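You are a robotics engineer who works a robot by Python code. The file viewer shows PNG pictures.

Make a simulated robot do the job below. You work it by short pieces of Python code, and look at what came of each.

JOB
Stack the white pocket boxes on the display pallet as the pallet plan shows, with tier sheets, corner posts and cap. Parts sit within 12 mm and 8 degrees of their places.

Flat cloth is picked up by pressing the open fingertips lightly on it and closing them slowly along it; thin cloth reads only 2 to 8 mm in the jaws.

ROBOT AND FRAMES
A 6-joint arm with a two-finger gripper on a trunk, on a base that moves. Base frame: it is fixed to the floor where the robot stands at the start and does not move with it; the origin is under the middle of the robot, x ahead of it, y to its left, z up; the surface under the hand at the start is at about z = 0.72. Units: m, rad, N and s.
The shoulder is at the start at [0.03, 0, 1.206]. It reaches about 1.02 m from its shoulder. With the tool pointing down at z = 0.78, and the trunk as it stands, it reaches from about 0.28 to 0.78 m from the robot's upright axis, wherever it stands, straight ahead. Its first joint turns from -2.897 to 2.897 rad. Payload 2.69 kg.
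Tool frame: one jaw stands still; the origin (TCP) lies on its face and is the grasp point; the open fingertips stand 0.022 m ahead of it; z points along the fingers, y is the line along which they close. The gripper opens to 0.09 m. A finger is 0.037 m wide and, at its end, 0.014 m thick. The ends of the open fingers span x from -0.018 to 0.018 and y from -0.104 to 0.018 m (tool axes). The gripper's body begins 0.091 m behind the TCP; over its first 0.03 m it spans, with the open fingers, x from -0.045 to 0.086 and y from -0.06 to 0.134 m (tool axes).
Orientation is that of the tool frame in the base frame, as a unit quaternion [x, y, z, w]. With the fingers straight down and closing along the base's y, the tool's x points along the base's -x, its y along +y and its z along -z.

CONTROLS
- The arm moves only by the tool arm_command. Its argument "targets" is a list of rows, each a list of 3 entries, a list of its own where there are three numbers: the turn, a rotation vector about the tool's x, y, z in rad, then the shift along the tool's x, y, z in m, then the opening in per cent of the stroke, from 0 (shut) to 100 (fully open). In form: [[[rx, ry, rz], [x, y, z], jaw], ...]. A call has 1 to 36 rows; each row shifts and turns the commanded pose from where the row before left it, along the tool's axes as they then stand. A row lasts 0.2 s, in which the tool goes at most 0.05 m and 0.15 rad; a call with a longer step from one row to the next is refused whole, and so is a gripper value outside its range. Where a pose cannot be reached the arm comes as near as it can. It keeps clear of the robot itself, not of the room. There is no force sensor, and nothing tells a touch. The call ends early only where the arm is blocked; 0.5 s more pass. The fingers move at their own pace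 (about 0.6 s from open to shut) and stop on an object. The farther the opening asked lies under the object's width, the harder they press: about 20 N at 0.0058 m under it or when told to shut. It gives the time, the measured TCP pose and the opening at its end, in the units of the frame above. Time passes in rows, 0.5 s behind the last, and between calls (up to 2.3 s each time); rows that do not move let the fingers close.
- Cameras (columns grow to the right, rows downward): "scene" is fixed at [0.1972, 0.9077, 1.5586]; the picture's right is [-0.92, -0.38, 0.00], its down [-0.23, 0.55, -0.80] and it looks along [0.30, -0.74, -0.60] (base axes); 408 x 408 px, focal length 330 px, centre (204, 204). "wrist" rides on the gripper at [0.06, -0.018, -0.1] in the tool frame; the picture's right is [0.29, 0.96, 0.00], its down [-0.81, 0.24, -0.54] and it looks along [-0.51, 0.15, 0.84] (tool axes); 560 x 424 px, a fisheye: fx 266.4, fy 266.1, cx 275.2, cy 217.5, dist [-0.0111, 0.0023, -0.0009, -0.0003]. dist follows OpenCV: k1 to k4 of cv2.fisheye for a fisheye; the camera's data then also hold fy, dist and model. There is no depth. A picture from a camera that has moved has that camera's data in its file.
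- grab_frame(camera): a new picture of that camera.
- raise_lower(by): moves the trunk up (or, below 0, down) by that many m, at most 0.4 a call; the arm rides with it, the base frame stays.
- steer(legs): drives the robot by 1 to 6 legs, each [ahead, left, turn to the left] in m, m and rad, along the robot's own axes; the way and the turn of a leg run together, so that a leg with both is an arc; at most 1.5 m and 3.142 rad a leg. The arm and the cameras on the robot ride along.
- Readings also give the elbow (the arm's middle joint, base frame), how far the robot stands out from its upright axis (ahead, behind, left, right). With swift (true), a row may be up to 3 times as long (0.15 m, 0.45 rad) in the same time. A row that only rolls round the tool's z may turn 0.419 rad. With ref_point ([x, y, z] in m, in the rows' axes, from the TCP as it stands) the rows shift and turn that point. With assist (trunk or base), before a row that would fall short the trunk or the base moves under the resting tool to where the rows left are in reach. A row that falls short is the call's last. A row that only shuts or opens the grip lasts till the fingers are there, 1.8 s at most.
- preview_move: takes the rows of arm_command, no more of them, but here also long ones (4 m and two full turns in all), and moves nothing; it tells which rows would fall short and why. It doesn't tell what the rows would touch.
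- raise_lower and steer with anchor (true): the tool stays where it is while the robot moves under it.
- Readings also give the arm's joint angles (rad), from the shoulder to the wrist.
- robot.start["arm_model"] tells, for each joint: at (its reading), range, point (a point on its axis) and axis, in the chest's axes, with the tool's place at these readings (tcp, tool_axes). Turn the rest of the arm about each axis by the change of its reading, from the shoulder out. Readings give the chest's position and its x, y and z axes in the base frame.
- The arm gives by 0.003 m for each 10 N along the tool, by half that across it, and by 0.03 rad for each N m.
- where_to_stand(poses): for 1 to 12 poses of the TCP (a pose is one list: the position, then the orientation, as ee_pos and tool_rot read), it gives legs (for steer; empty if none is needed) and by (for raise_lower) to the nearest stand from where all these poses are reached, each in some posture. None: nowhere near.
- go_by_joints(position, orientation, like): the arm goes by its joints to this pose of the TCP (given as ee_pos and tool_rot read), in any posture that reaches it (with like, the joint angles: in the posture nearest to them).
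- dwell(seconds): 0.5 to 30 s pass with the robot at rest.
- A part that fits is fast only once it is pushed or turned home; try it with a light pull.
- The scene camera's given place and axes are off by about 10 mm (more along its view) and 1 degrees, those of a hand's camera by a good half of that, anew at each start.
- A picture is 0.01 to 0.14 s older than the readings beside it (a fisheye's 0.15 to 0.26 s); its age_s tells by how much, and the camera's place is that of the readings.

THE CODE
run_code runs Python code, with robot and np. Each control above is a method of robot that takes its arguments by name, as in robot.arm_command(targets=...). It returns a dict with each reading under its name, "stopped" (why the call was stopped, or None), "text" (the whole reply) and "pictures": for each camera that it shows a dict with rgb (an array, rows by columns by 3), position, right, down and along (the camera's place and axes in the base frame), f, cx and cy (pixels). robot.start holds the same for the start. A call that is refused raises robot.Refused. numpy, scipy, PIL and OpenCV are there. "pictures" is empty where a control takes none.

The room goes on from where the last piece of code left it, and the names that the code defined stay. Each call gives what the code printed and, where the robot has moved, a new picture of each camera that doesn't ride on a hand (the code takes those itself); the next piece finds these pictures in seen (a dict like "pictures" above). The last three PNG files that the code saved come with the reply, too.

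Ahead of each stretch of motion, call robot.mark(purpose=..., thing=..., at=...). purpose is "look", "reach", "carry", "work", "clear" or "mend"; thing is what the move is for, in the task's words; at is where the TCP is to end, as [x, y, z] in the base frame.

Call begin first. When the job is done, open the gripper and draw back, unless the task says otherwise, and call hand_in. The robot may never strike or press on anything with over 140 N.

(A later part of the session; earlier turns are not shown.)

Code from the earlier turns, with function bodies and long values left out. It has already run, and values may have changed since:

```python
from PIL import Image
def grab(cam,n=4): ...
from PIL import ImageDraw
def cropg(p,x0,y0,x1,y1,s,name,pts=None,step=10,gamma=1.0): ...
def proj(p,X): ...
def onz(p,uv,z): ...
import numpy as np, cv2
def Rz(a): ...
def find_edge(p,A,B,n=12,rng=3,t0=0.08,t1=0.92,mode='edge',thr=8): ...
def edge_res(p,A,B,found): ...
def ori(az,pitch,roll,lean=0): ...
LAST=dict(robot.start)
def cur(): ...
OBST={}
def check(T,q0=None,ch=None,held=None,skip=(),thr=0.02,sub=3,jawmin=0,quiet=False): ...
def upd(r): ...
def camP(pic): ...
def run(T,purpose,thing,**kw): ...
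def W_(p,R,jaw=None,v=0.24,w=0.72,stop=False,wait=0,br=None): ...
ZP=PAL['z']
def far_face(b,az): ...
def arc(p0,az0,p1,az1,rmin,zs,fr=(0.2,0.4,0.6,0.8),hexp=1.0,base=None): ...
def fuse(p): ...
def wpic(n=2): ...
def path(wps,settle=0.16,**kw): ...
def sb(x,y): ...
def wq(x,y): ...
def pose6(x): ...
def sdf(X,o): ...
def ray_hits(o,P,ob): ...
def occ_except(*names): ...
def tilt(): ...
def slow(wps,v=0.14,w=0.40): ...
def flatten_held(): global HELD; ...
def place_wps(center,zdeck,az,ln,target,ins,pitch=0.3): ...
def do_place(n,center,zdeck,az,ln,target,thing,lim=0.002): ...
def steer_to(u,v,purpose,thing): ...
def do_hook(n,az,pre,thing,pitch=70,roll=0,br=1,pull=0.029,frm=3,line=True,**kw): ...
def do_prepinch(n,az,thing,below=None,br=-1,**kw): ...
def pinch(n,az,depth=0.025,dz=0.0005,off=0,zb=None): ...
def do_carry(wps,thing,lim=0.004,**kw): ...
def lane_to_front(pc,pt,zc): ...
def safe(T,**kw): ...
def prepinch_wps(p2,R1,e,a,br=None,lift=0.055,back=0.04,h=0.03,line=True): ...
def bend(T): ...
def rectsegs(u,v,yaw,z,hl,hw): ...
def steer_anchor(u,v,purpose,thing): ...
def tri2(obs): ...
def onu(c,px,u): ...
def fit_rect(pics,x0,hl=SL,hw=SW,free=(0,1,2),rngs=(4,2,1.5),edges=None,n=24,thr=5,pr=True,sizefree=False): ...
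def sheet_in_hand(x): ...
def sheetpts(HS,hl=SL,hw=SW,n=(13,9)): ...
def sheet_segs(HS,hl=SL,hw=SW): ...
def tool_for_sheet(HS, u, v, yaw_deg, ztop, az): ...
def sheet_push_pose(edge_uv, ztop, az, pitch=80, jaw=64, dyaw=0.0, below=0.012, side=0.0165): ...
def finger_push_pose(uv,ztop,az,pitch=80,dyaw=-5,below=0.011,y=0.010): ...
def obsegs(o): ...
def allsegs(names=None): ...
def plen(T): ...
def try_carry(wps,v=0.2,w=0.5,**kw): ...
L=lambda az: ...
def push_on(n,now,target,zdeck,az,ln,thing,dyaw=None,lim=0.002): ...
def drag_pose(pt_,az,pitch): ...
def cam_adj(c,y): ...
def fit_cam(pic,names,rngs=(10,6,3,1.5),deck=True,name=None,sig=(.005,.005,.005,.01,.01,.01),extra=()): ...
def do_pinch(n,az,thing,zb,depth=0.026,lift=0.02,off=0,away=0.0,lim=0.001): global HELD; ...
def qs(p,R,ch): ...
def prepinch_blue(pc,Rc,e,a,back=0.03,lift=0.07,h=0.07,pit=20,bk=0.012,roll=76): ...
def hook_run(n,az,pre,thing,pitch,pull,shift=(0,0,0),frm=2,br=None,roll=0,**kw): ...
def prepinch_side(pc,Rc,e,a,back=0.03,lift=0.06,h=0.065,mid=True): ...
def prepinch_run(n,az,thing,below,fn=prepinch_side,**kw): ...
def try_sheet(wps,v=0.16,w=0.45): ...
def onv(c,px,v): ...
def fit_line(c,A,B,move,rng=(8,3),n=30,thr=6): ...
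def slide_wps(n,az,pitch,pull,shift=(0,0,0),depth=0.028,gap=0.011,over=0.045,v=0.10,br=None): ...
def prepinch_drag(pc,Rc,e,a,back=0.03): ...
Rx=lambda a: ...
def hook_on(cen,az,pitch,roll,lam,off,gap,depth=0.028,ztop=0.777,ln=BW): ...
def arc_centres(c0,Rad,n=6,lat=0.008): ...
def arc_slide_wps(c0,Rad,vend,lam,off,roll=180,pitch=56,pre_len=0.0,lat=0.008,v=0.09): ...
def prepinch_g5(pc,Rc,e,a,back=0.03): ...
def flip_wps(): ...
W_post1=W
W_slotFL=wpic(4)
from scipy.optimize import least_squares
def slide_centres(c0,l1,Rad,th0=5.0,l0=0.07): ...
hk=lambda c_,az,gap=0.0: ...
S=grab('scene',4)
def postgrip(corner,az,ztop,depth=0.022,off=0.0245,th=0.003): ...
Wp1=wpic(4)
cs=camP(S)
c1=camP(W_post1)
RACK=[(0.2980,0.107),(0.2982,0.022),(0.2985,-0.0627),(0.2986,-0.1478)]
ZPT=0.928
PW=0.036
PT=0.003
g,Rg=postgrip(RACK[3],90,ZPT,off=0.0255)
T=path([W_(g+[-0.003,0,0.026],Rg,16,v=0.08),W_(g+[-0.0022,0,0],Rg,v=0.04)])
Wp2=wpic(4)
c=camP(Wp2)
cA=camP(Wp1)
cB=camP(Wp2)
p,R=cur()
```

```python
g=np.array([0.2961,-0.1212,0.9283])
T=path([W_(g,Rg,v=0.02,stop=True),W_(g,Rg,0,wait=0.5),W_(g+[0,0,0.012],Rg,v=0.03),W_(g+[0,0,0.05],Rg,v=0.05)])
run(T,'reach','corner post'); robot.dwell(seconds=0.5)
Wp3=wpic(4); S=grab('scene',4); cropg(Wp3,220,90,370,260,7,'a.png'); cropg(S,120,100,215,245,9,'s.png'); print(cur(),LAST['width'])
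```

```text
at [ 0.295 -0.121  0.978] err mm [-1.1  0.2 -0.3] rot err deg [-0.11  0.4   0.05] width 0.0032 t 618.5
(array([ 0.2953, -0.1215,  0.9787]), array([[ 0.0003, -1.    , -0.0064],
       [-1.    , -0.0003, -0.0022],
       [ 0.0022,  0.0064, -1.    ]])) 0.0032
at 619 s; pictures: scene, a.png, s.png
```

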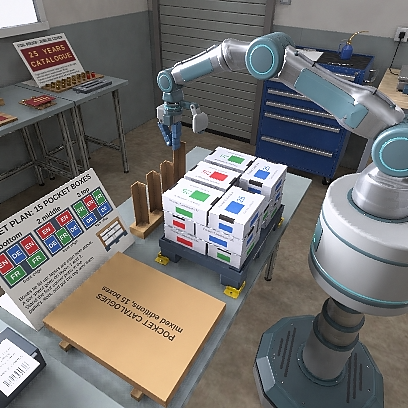

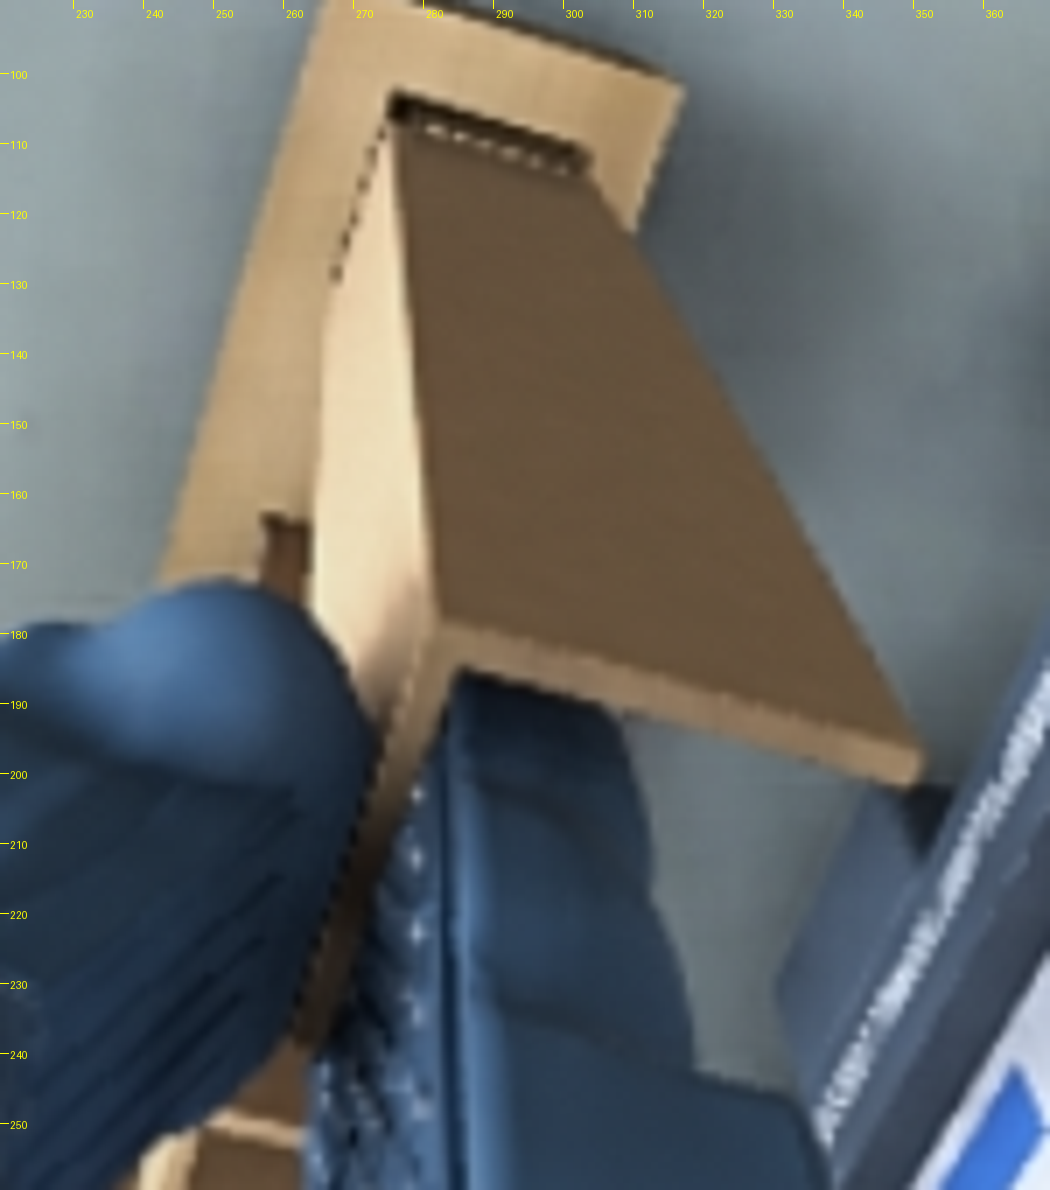

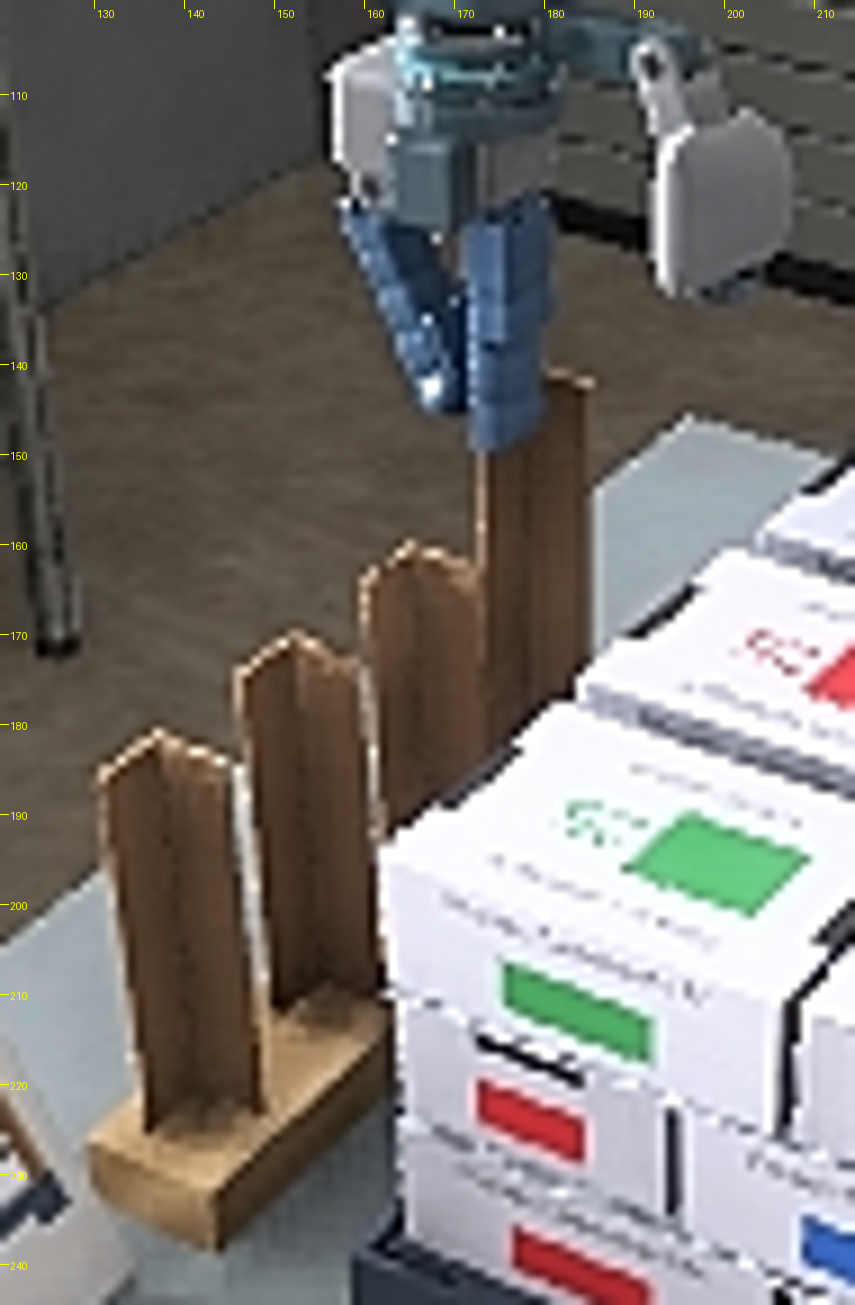

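```python
from scipy.spatial.transform import Rotation as Rot
def post_frame(y):
    # y: top outer corner (3) in the tool frame, small rotation (3), length
    return np.array(y[:3]),Rot.from_rotvec(y[3:6]).as_matrix(),y[6]
def post_edges(y,p,R):
    c0,Q,Lp=post_frame(y); F=lambda a,b,z: p+R@(c0+Q@np.array([-a,b,z]))
    return dict(corner=(F(0,0,0.003),F(0,0,Lp)),Bfree=(F(0,PW,0),F(0,PW,Lp)),Bbot=(F(0,0,Lp),F(0,PW,Lp)),Abot=(F(0,0,Lp),F(PW,0,Lp)),Afree=(F(PW,0,0.07),F(PW,0,Lp)),Btop=(F(0,0,0),F(0,PW,0)),Btop2=(F(PT,PT,0),F(PT,PW,0)))
def fit_edges(c,edges_fn,y0,free,sig,use=None,rngs=(4,2,1.5),n=14,thr=6,modes={},name=None,box=None,sc=8):
    y=np.array(y0,float); free=list(free); sig=np.array(sig,float)
    for rg in rngs:
        E=edges_fn(y); keys=[k for k in E if use is None or k in use]
        Fd={k:find_edge(c,*E[k],n=n,rng=rg,thr=thr,mode=modes.get(k,'edge')) for k in keys}
        def res(z):
            yy=y.copy(); yy[free]=z; E2=edges_fn(yy)
            return np.concatenate([edge_res(c,*E2[k],Fd[k]) for k in keys if len(Fd[k])]+[0.3*(z-np.array(y0)[free])/sig])
        so=least_squares(res,y[free],loss='cauchy',f_scale=0.35,x_scale=sig); y[free]=so.x
    E=edges_fn(y); rep={k:(len(Fd[k]),round(float(np.median(edge_res(c,*E[k],Fd[k]))),2)) for k in keys if len(Fd[k])}
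    if name: draw_edges(c,[E[k] for k in keys],[f[1] for k in keys for f in Fd[k]],box,sc,name)
    return y,rep
def draw_edges(c,segs,pts,box,sc,name,gamma=0.75):
    x0,y0,x1,y1=[int(v) for v in box]; a=(255*(c['rgb'][y0:y1,x0:x1]/255.)**gamma).astype(np.uint8)
    im=Image.fromarray(a).resize(((x1-x0)*sc,(y1-y0)*sc),Image.BICUBIC); d=ImageDraw.Draw(im); tr=lambda q:((q[0]-x0+0.5)*sc,(q[1]-y0+0.5)*sc)
    for A,B in segs:
        q=proj(c,np.linspace(A,B,41))
        for i in range(0,40,2): d.line([tr(q[i]),tr(q[i+1])],fill=(255,0,255))
    for q in pts: X,Y=tr(q); d.ellipse([X-1.5,Y-1.5,X+1.5,Y+1.5],fill=(0,255,0))
    im.save(name)
p,R=cur(); c=camP(Wp3)
for Lp in (0.2,0.205,0.21):
    y,rep=fit_edges(c,lambda y:post_edges(y,p,R),[0.0265,-0.003,-0.0005,0,0,0,Lp],(0,1,2,3,4,5),(0.003,0.002,0.003,0.02,0.02,0.02),use=('corner','Bfree','Bbot','Btop','Btop2','Afree'),rngs=(3,2,1.2),name='a.png',box=(250,90,360,215),sc=9)
    c0,Q,_=post_frame(y); print(Lp,y[:3]*1000,np.degrees(y[3:6]),'tip',(c0+Q@[0,0,Lp])*1000,rep)
y,rep=fit_edges(c,lambda y:post_edges(y,p,R),[0.0265,-0.003,-0.0005,0,0,0,0.205],(0,1,2,3,4,5,6),(0.003,0.002,0.003,0.02,0.02,0.02,0.02),use=('corner','Bfree','Bbot','Btop','Btop2','Afree'),rngs=(3,2,1.2),name='a.png',box=(250,90,360,215),sc=9); print(y,rep)
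```

```text
0.2 [24.0716 -1.9328  4.1954] [ 1.6244  1.4058 -0.1765] tip [ 28.9688  -7.6092 204.0548] {'corner': (14, -0.06), 'Bfree': (10, -0.26), 'Bbot': (14, -0.02), 'Afree': (14, 0.04), 'Btop': (14, -0.03), 'Btop2': (14, 0.03)}
0.205 [24.203  -1.9499  3.9388] [ 1.5578  1.1507 -0.1598] tip [ 28.3115  -7.5283 208.8217] {'corner': (14, -0.06), 'Bfree': (11, -0.21), 'Bbot': (14, -0.03), 'Afree': (14, 0.02), 'Btop': (14, -0.02), 'Btop2': (14, 0.02)}
0.21 [24.1824 -1.8492  4.0201] [ 1.5459  0.9335 -0.1345] tip [ 27.5965  -7.5184 213.9158] {'corner': (14, -0.01), 'Bfree': (13, -0.51), 'Bbot': (14, -0.05), 'Afree': (13, 0.03), 'Btop': (14, 0.01), 'Btop2': (14, 0.02)}
[ 0.0252 -0.0022  0.0019  0.0199 -0.0027 -0.0011  0.2345] {'corner': (14, 0.06), 'Bfree': (13, -0.02), 'Bbot': (14, 0.01), 'Afree': (13, -0.09), 'Btop': (14, 0.06), 'Btop2': (14, -0.06)}
at 619 s; pictures: a.png
```

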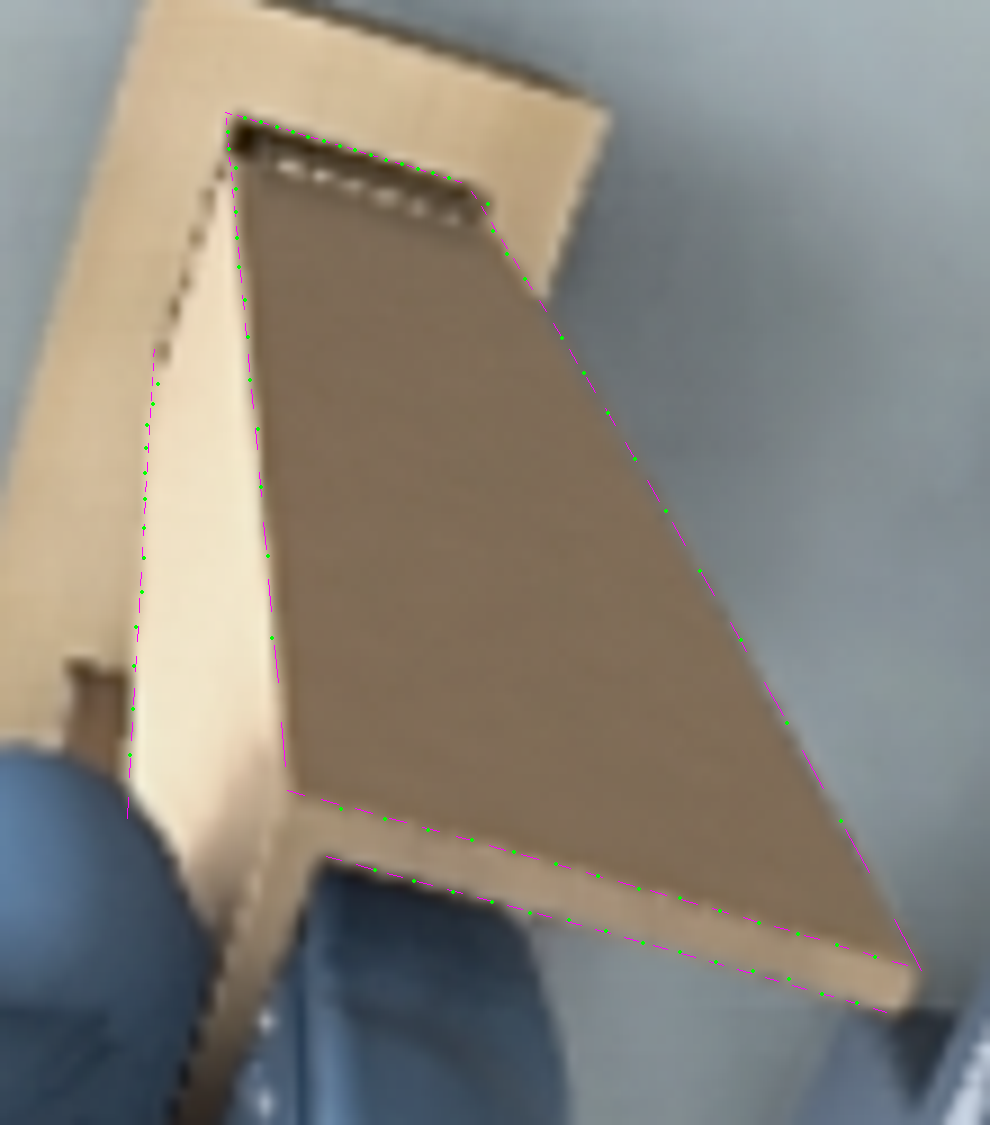

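```python
T=path([W_(np.array([0.288,-0.126,1.005]),Rg,v=0.12),W_(np.array([0.25,-0.145,1.033]),Rg,v=0.12),W_(np.array([0.238,-0.149,1.036]),Rg,v=0.05)])
run(T,'carry','corner post'); robot.dwell(seconds=0.5)
Wp4=wpic(5); S=grab('scene',6); p,R=cur(); c=camP(Wp4)
def post_edges(y,p,R):
    c0,Q,Lp=post_frame(y); w=y[7] if len(y)>7 else PW; F=lambda a,b,z: p+R@(c0+Q@np.array([-a,b,z]))
    return dict(corner=(F(0,0,0.003),F(0,0,Lp)),Bfree=(F(0,w,0),F(0,w,Lp)),Bbot=(F(0,0,Lp),F(0,w,Lp)),Abot=(F(0,0,Lp),F(w,0,Lp)),Afree=(F(w,0,0.07),F(w,0,Lp)),Btop=(F(0,0,0),F(0,w,0)),Btop2=(F(PT,PT,0),F(PT,w,0)))
SIGP=np.array([0.003,0.002,0.003,0.03,0.03,0.02,0.02,0.003])
for fr in [(0,1,3,4,5,7),(0,1,3,4,5,6,7)]:
    y,rep=fit_edges(c,lambda y:post_edges(y,p,R),[0.026,-0.003,0.0,0.02,0,0,0.205,0.035],fr,SIGP[list(fr)],rngs=(3,2,1.2),name='a.png',box=(250,90,360,215),sc=9)
    c0,Q,Lp=post_frame(y); print(y[:3]*1000,np.degrees(y[3:6]),y[6:]*1000,'tip',(c0+Q@[0,0,Lp])*1000,rep)
E=post_edges(y,p,R); draw_edges(camP(S),list(E.values()),[],(160,100,215,200),12,'s.png',gamma=1)
```

```text
at [ 0.2379 -0.1477  1.0359] err mm [-0.1  1.3 -0.1] rot err deg [-0.11  0.4   0.05] width 0.0032 t 620.9
[26.0794 -2.4489  0.    ] [ 1.0075 -0.5692  0.0679] [205.      35.8671] tip [ 24.0451  -6.0545 204.9582] {'corner': (14, 0.16), 'Bfree': (13, 0.02), 'Bbot': (14, 0.04), 'Abot': (14, 0.01), 'Afree': (14, -0.04), 'Btop': (14, 0.12), 'Btop2': (14, -0.17)}
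[26.0417 -2.3681  0.    ] [ 1.2377 -0.0956  0.0201] [193.6865  35.2369] tip [ 25.7191  -6.5519 193.641 ] {'corner': (14, 0.12), 'Bfree': (14, -0.03), 'Bbot': (14, -0.01), 'Abot': (14, 0.0), 'Afree': (14, -0.06), 'Btop': (14, 0.15), 'Btop2': (14, -0.12)}
at 621 s; pictures: scene, a.png, s.png
```

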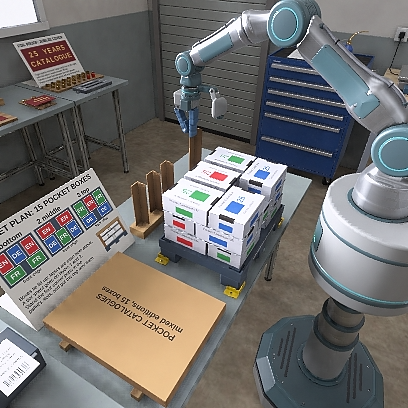

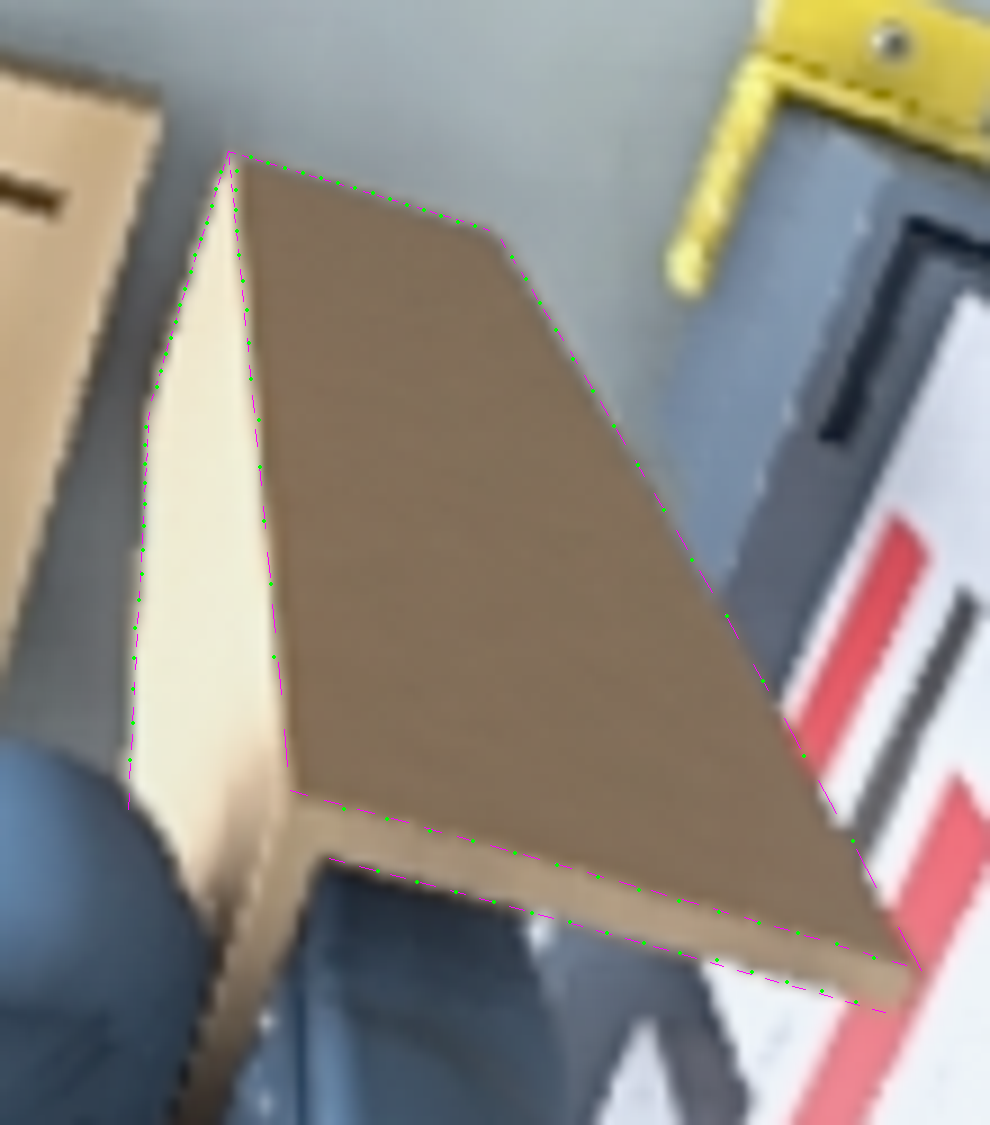

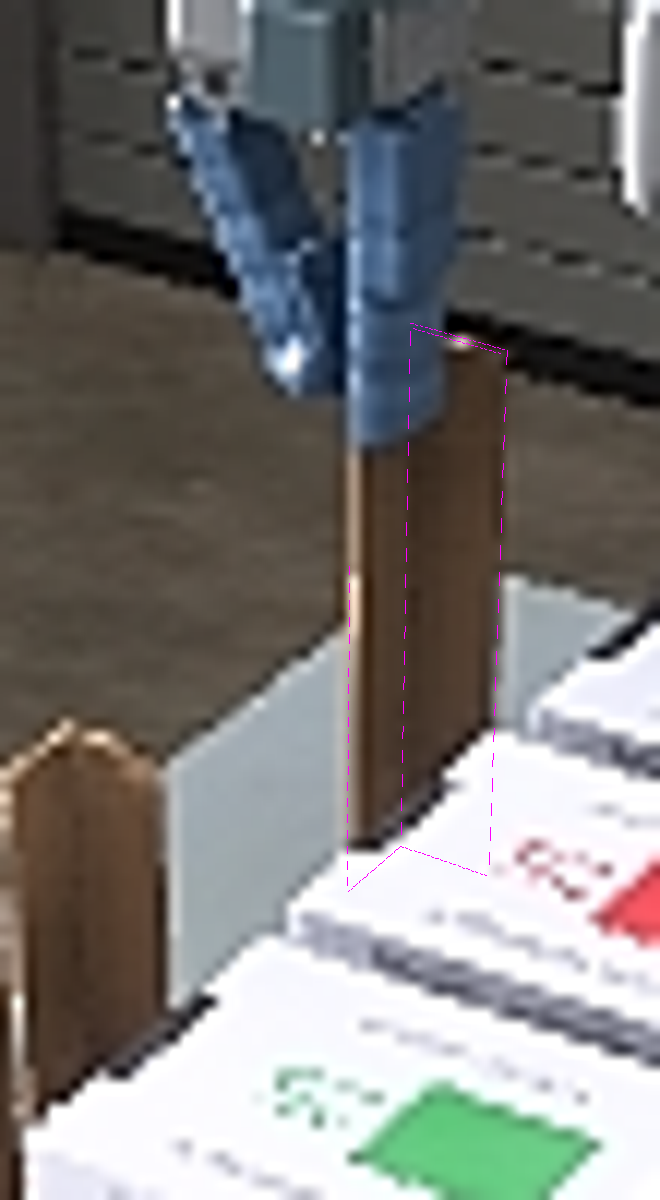

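```python
T=path([W_(np.array([0.238,-0.149,1.078]),Rg,v=0.1)])
run(T,'look','corner post'); robot.dwell(seconds=0.5)
Wp5=wpic(5); S=grab('scene',8); p,R=cur(); cs=camP(S)
y0=y.copy()
E=post_edges(y,p,R); draw_edges(cs,list(E.values()),[],(175,110,215,180),16,'s.png',gamma=1)
cropg(S,175,110,215,180,16,'b.png',step=5)
```

```text
at [ 0.238  -0.1474  1.0782] err mm [0.  1.6 0.2] rot err deg [-0.1   0.24  0.05] width 0.0032 t 622.6
at 623 s; pictures: scene, s.png, b.png
```

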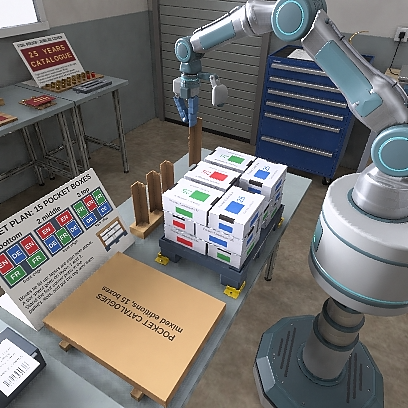

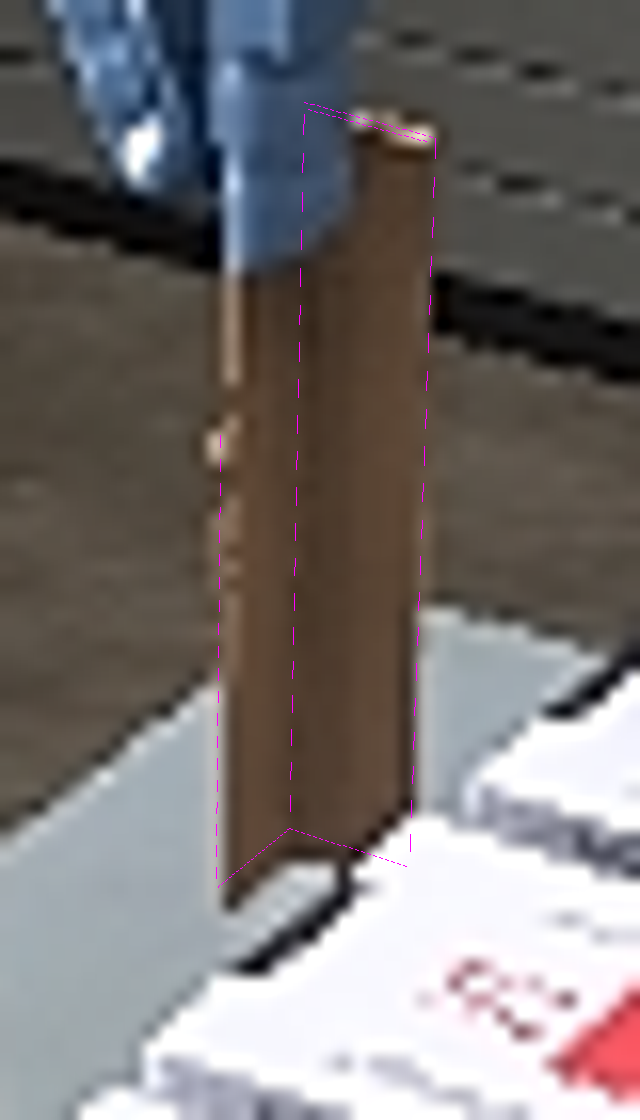

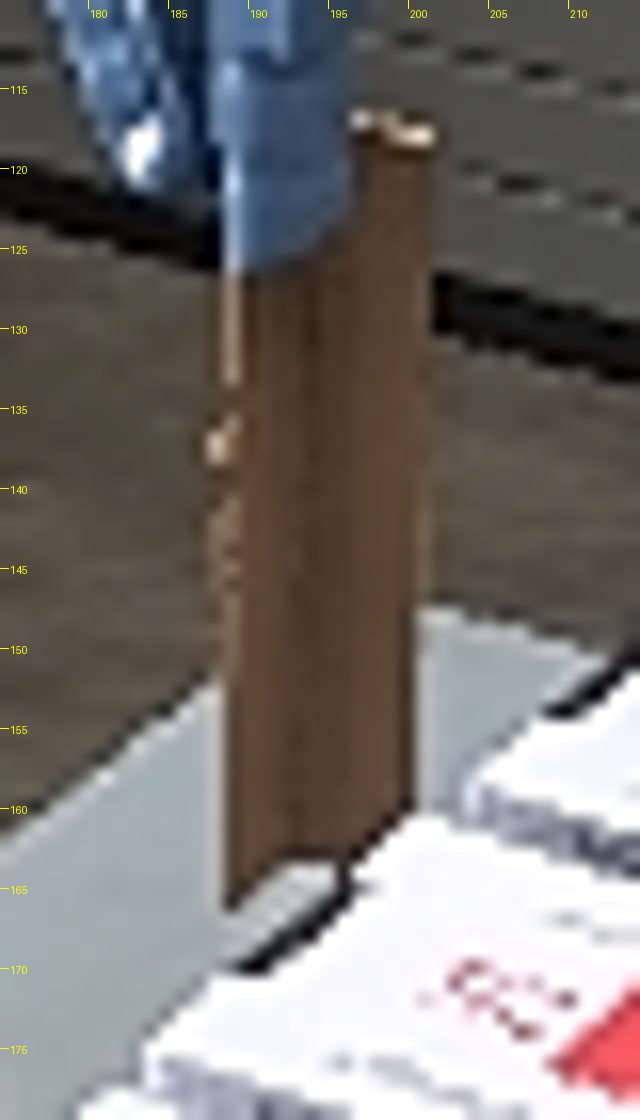

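```python
def post_inner(y,p,R):
    c0,Q,Lp=post_frame(y); w=y[7]; F=lambda a,b,z: p+R@(c0+Q@np.array([-a,b,z]))
    return dict(Abot=(F(PT+0.004,PT,Lp),F(w,PT,Lp)),Bfree=(F(PT,w,0.14),F(PT,w,0.185)),Afree=(F(w,0.0015,0.15),F(w,0.0015,Lp)))
yy=y0.copy(); yy[6]=0.2
y2,rep=fit_edges(cs,lambda y:post_inner(y,p,R),yy,(6,),(0.02,),use=('Abot',),rngs=(2,1.5),n=8); print(y2[6],rep)
c0,Q,_=post_frame(y0); print('top pred',proj(cs,p+R@(c0+Q@np.array([-0.0015,0.031,0]))),proj(cs,p+R@(c0+Q@np.array([-0.0015,0.018,0]))))
SU,SV=0.1442,0.1942
def slot_edges(s,su,sv):
    # s: du,dv of the pallet corner; outer wall inset, slot width, leg length, yaw
    o=np.array([su*0.15+s[0],sv*0.2+s[1],ZP]); a=Rz(s[5])@np.array([-su,0,0.]); b=Rz(s[5])@np.array([0,-sv,0.]); F=lambda i,j:o+a*i+b*j; m,w,l=s[2],s[3],s[4]
    return dict(ou=(F(m,m),F(m+l,m)),ov=(F(m,m),F(m,m+l)),iu=(F(m+w,m+w),F(m+l,m+w)),iv=(F(m+w,m+w),F(m+w,m+l)),eu=(F(m+l,m),F(m+l,m+w)),ev=(F(m,m+l),F(m+w,m+l)),pu=(F(0,0),F(0.07,0)),pv=(F(0,0),F(0,0.07)))
def sbox(c,su,sv,r=36):
    q=proj(c,np.array([su*0.13,sv*0.18,ZP]))[0]; return (max(0,q[0]-r),max(0,q[1]-r),q[0]+r,q[1]+r)
SIGS=np.array([0.004,0.004,0.002,0.002,0.003,0.02])
for nm,Wx,su,sv,d0,fn in [('Wp1',Wp1,1,-1,(0.0025,0.0013),'a.png'),('Wp4',Wp4,1,-1,(0.0025,0.0013),'b.png'),('post1',W_post1,1,-1,(0.002,0.001),None),('FL',W_slotFL,-1,1,(0.0033,0.0005),'c.png')]:
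    c=camP(Wx); s,rep=fit_edges(c,lambda s:slot_edges(s,su,sv),[d0[0],d0[1],0.0056,0.0046,0.0378,0],range(6),SIGS,rngs=(1.5,1.2),n=12,thr=4,name=fn,box=sbox(c,su,sv),sc=12)
    print(nm,s[:5]*1000,np.degrees(s[5]).round(2),rep)
```

```text
0.20128995236112246 {'Abot': (8, 0.01)}
top pred [[200.5377 117.9978]] [[197.488  117.1673]]
Wp1 [ 2.1995  1.6907  5.1794  4.6529 37.6348] 0.89 {'ou': (12, 0.03), 'ov': (12, 0.04), 'iu': (11, -0.04), 'iv': (12, 0.03), 'eu': (12, 0.09), 'ev': (12, 0.09), 'pu': (12, -0.23), 'pv': (12, -0.15)}
Wp4 [ 1.2797  1.4959  5.4724  4.6801 37.5505] 0.61 {'ou': (12, 0.07), 'ov': (12, 0.06), 'iu': (12, 0.03), 'iv': (12, -0.0), 'eu': (12, -0.01), 'ev': (12, -0.01), 'pu': (8, -1.02), 'pv': (12, -0.07)}
post1 [ 1.7384  2.2701  5.385   4.691  37.2616] 0.26 {'ou': (12, 0.11), 'ov': (12, 0.08), 'iu': (12, 0.04), 'iv': (11, 0.09), 'eu': (12, -0.04), 'ev': (12, -0.08), 'pu': (12, -0.06), 'pv': (12, -0.06)}
FL [ 3.3705  0.3226  5.4618  4.7894 37.8343] 0.21 {'ou': (12, -0.02), 'ov': (12, -0.06), 'iu': (9, 0.09), 'iv': (12, 0.06), 'ev': (12, 0.0), 'pu': (9, -0.02), 'pv': (12, -0.03)}
at 623 s; pictures: a.png, b.png, c.png
```

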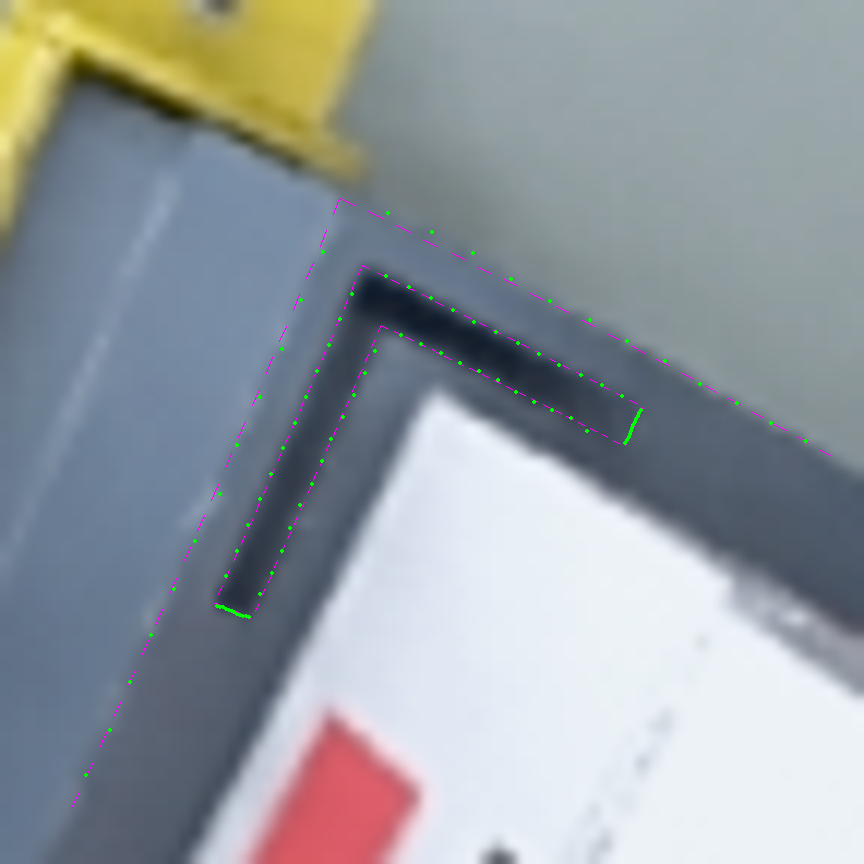

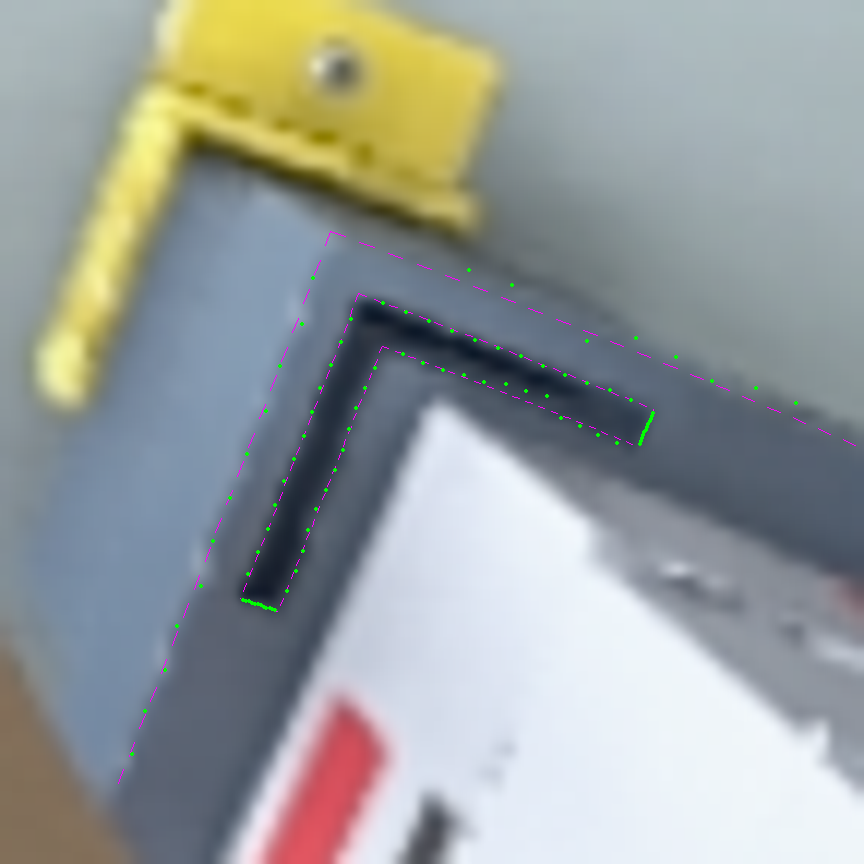

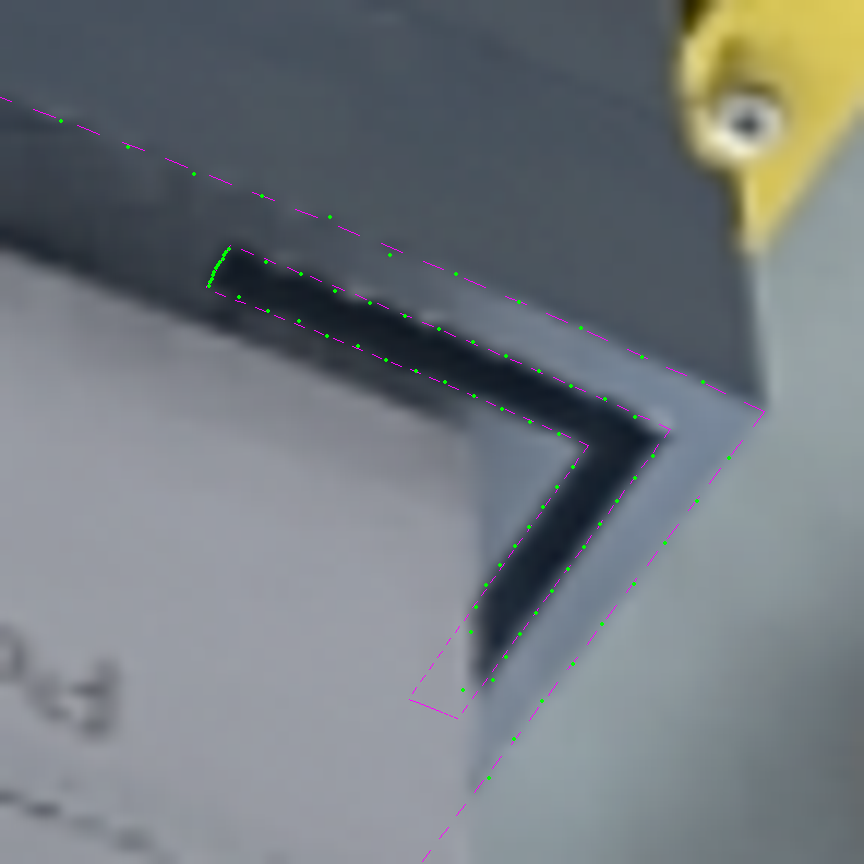

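```python
LP=0.201; PW=0.036
def fit_post(W,y0=None,use=None,name=None,free=(0,1,3,4,5),rngs=(3,2,1.2)):
    p,R=cur(); c=camP(W)
    y0=[0.026,-0.0025,0.0,0.019,-0.005,0,LP,0.0357] if y0 is None else y0
    y,rep=fit_edges(c,lambda y:post_edges(y,p,R),y0,free,SIGP[list(free)],rngs=rngs,use=use,name=name,box=(250,90,360,215),sc=9)
    c0,Q,Lp=post_frame(y); print('post top',y[:3]*1000,'rot',np.degrees(y[3:6]).round(2),'tip',((c0+Q@[0,0,Lp])*1000).round(2),rep); return y
YP=fit_post(Wp5,name='a.png')
def post_tool(tip,az,y=None,lean=(0,0)):
    c0,Q,Lp=post_frame(YP if y is None else y); R=ori(az,90,0)@Rot.from_rotvec([lean[0],lean[1],0]).as_matrix()@Q.T
    return np.array(tip)-R@(c0+Q@np.array([0,0,Lp])),R
def post_pts(y=None):
    c0,Q,Lp=post_frame(YP if y is None else y); pts=[]
    for z in np.linspace(0,Lp,22):
        for a,b in [(0,0),(PT,PT),(PW,0),(PW,PT),(0,PW),(PT,PW),(0.018,PT),(PT,0.018)]: pts.append(c0+Q@np.array([-a,b,z]))
    return np.array(pts)
def post_tip():
    p,R=cur(); c0,Q,Lp=post_frame(YP); return p+R@(c0+Q@np.array([0,0,Lp]))
tgt=np.array([0.1450,-0.1922])
OBST.pop('posts',None)
wps=[W_(*post_tool([0.20,-0.205,0.85],90),v=0.15),W_(*post_tool([tgt[0]+0.014,tgt[1]-0.012,ZP+0.016],90),v=0.12),W_(*post_tool([tgt[0]+0.002,tgt[1]-0.002,ZP+0.008],90),v=0.04),W_(*post_tool([tgt[0],tgt[1],ZP+0.006],90),v=0.015)]
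T=path(wps); check(T,held=post_pts()); print(T[0][-1])
```

```text
post top [26.0697 -2.4921  0.    ] rot [ 1.03 -0.4   0.16] tip [ 24.68  -6.12 200.96] {'corner': (14, 0.14), 'Bfree': (14, 0.0), 'Bbot': (14, -0.0), 'Abot': (14, 0.01), 'Afree': (14, -0.01), 'Btop': (14, 0.08), 'Btop2': (14, -0.24)}
rows 11 unreachable rows [] limit margins [2.5  1.21 0.96 2.85 0.9  1.21] max dq/row [0.02 0.02 0.08 0.   0.06 0.02] q end [ 0.35  0.74  1.61 -0.01  0.82 -1.78]
  near: held-shB 3mm@10, held-r5 4mm@10, held-g5 5mm@10, held-r2 5mm@10, held-shA 5mm@10, held-pallet 7mm@10, fix-g5 9mm@10, mov-g5 18mm@10
[ 0.1424 -0.1661  1.0104]
at 623 s; pictures: a.png
```

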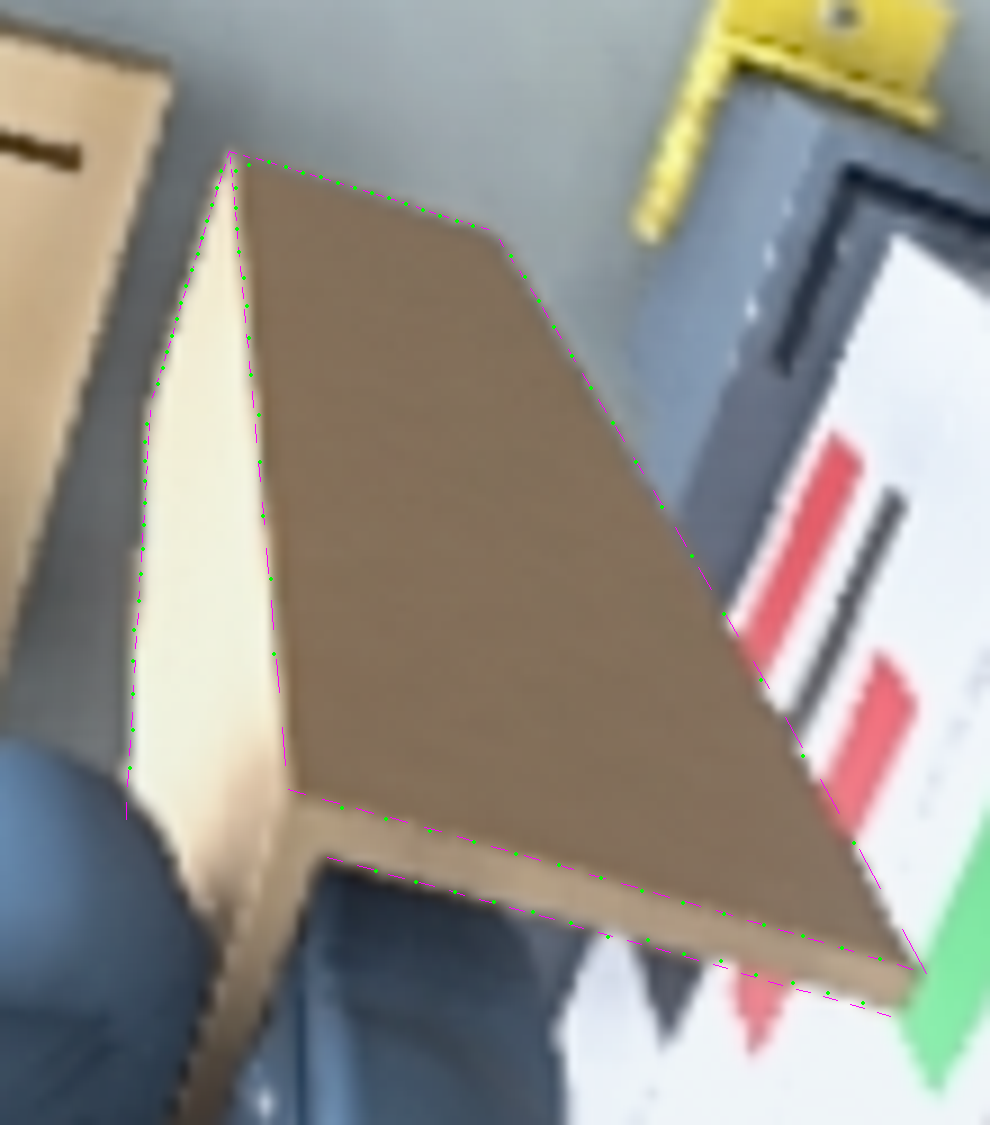

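```python
tgt=np.array([0.1443,-0.1926])
wps=[W_(*post_tool([0.20,-0.205,0.85],90),v=0.15),W_(*post_tool([tgt[0]+0.014,tgt[1]-0.012,ZP+0.018],90),v=0.12),W_(*post_tool([tgt[0]+0.002,tgt[1]-0.002,ZP+0.010],90),v=0.04),W_(*post_tool([tgt[0],tgt[1],ZP+0.008],90),v=0.015)]
T=path(wps); run(T,'carry','corner post'); upd(robot.dwell(seconds=0.6))
W=wpic(6); c=camP(W); p,R=cur(); print('tip',post_tip())
E=post_edges(YP,p,R); SE=slot_edges([0.0004,0.0015,0.0054,0.0046,0.0376,0],1,-1)
draw_edges(c,[E['Abot'],E['Bbot'],SE['ou'],SE['ov'],SE['pu'],SE['pv']],[],(255,90,320,150),16,'a.png'); cropg(W,255,90,320,150,16,'b.png',gamma=0.7,step=5)
```

```text
at [ 0.1431 -0.1668  1.0122] err mm [ 1.3 -0.3 -0.2] rot err deg [-0.07 -0.01 -0.11] width 0.0032 t 625.4
tip [ 0.1451 -0.1938  0.812 ]
at 626 s; pictures: scene, a.png, b.png
```

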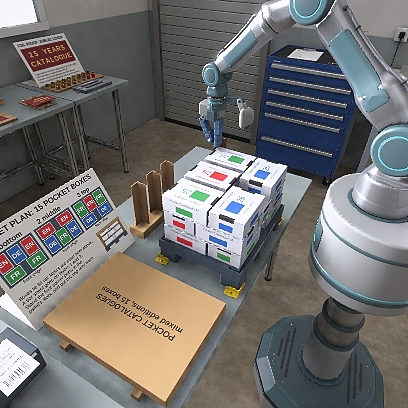

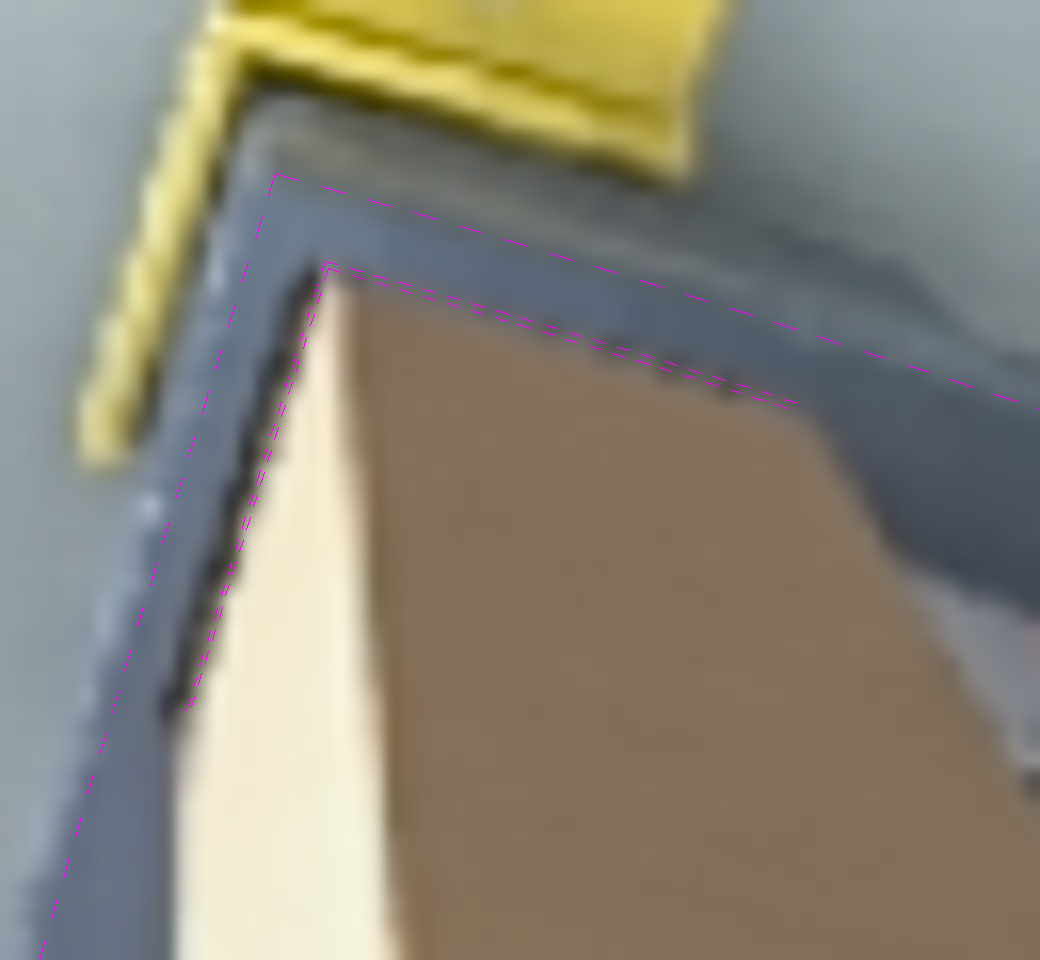

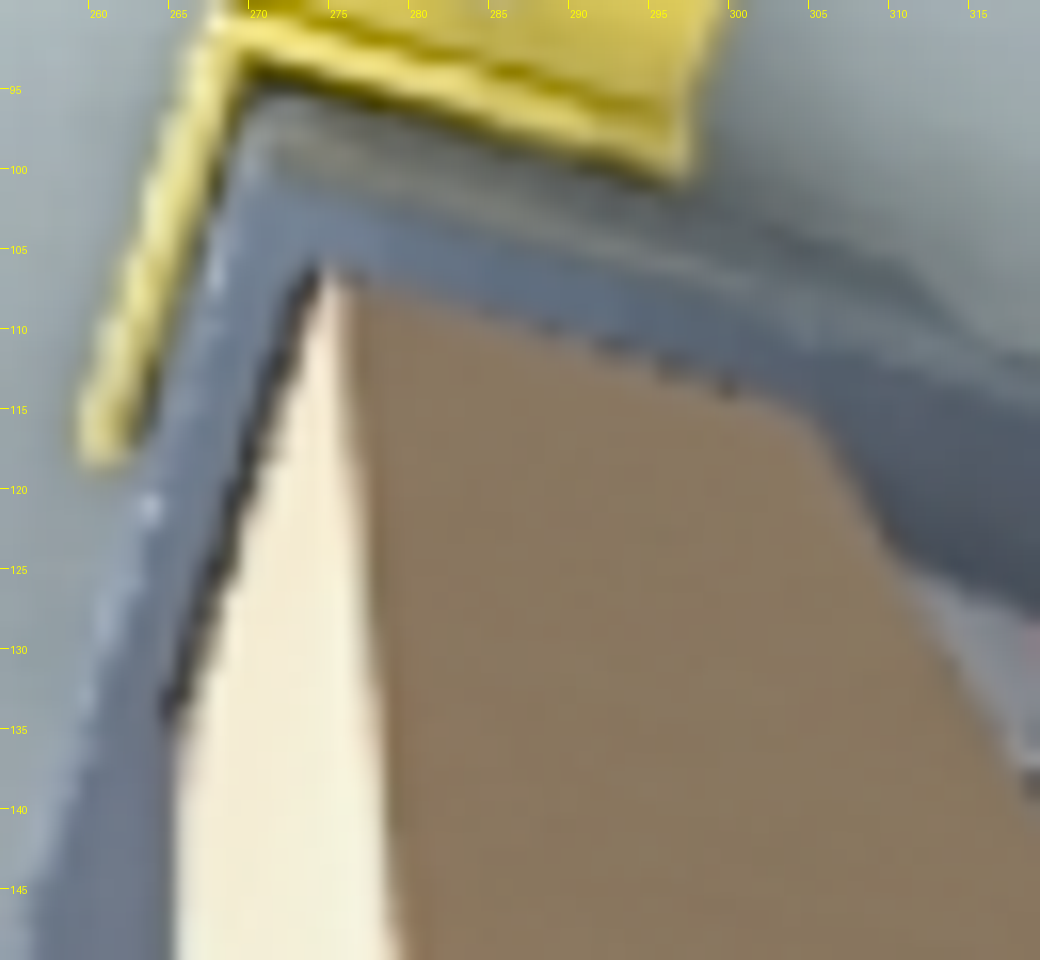

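```python
from scipy.ndimage import map_coordinates
def profile(c,A,B,inner,ds,t0=0.15,t1=0.9):
    ts=np.linspace(t0,t1,40); X=A[None]+(B-A)[None]*ts[:,None]; q=proj(c,X); q2=proj(c,X+inner*0.001)
    tang=np.gradient(q,axis=0); tang/=np.linalg.norm(tang,axis=1)[:,None]; nrm=np.c_[-tang[:,1],tang[:,0]]; k=np.sum((q2-q)*nrm,1); nrm*=np.sign(k)[:,None]
    out=[[map_coordinates(c['rgb'][...,ch].astype(float),[(q+nrm*d)[:,1],(q+nrm*d)[:,0]],order=1).mean() for ch in range(3)] for d in ds]
    return np.array(out),np.abs(k).mean()
def gaps(W,show_=False,dark=np.array([18,24,32.])):
    c=camP(W); p,R=cur(); E=post_edges(YP,p,R); Q=R@post_frame(YP)[1]; ds=np.arange(-8,3.01,0.25); out={}
    h=post_tip()[2]-ZP
    for k,inner,rng_ in (('Abot',Q[:,1],(0.3,0.9)),('Bbot',-Q[:,0],(0.15,0.9))):
        Pf,ppm=profile(c,*E[k],inner,ds,*rng_)
        if show_: print(k,'px/mm %.2f'%ppm); print(np.c_[ds,Pf].round(1)[::2].T)
        deck=Pf[(ds>=-3.75)&(ds<=-3.25)].mean(0); post=Pf[(ds>=1.5)&(ds<=2.25)].mean(0); m=(ds>=-3.5)&(ds<=2.0)
        I=np.trapezoid(Pf[m],ds[m],axis=0)-deck*3.5-post*2.0
        sol=np.linalg.lstsq(np.c_[dark-deck,deck-post],I,rcond=None)[0]   # gap width, shift of the post's edge
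        g1=((dark-deck)@I)/((dark-deck)@(dark-deck))
        mid=(E[k][0]+E[k][1])/2; par=h*((mid-c['position'])@inner)/(c['position'][2]-mid[2])
        print(k,'gap (free edge) %.2f mm, edge shift %.2f; gap (fixed edge) %.2f mm; parallax %.2f'%(sol[0]/ppm,sol[1]/ppm,g1/ppm,par*1000))
        out[k]=(sol[0]/ppm-par*1000,g1/ppm-par*1000)
    return out
print(gaps(W,True))
```

```text
Abot px/mm 0.85
[[ -8.   -7.5  -7.   -6.5  -6.   -5.5  -5.   -4.5  -4.   -3.5  -3.   -2.5  -2.   -1.5  -1.   -0.5   0.    0.5   1.    1.5   2.    2.5   3. ]
 [100.7 103.5 107.5 107.5 101.7  91.4  81.6  76.7  75.9  76.9  77.1  72.4  60.2  48.6  54.   84.1 132.9 183.7 219.4 235.5 239.7 240.2 240.1]
 [109.7 114.4 119.9 121.  115.7 105.3  95.2  89.9  88.5  88.6  87.3  80.6  65.7  51.1  53.1  80.1 126.6 175.6 210.1 225.  228.3 228.2 227.6]
 [110.7 122.3 133.2 137.8 134.5 125.1 115.  109.  106.7 105.7 102.8  93.4  74.3  54.1  49.4  69.2 108.6 151.4 180.9 192.6 194.3 193.5 192.7]]
Abot gap (free edge) 2.78 mm, edge shift -0.40; gap (fixed edge) 2.01 mm; parallax 0.50
Bbot px/mm 0.83
[[ -8.   -7.5  -7.   -6.5  -6.   -5.5  -5.   -4.5  -4.   -3.5  -3.   -2.5  -2.   -1.5  -1.   -0.5   0.    0.5   1.    1.5   2.    2.5   3. ]
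 [ 65.9  70.5  75.9  78.9  77.5  72.5  67.   63.6  62.2  61.7  61.5  61.8  62.4  63.6  65.7  70.5  79.   89.1  97.6 102.4 104.3 104.9 105. ]
 [ 71.3  76.1  81.6  84.9  83.9  79.8  75.7  73.6  73.3  73.6  73.9  74.   73.6  72.5  71.2  71.6  75.   80.1  84.6  86.2  86.2  85.8  85.5]
 [ 71.8  76.6  82.1  85.8  86.1  84.2  82.7  83.5  86.   88.5  90.1  90.4  89.1  85.9  80.8  75.9  73.3  72.4  71.6  69.4  66.9  65.1  64.2]]
Bbot gap (free edge) 0.16 mm, edge shift 0.01; gap (fixed edge) 0.16 mm; parallax 1.24
{'Abot': (np.float64(2.2811750201382095), np.float64(1.5092192481276223)), 'Bbot': (np.float64(-1.0836468469702363), np.float64(-1.0813849355464065))}
at 626 s; pictures: none, as the robot has not moved
```

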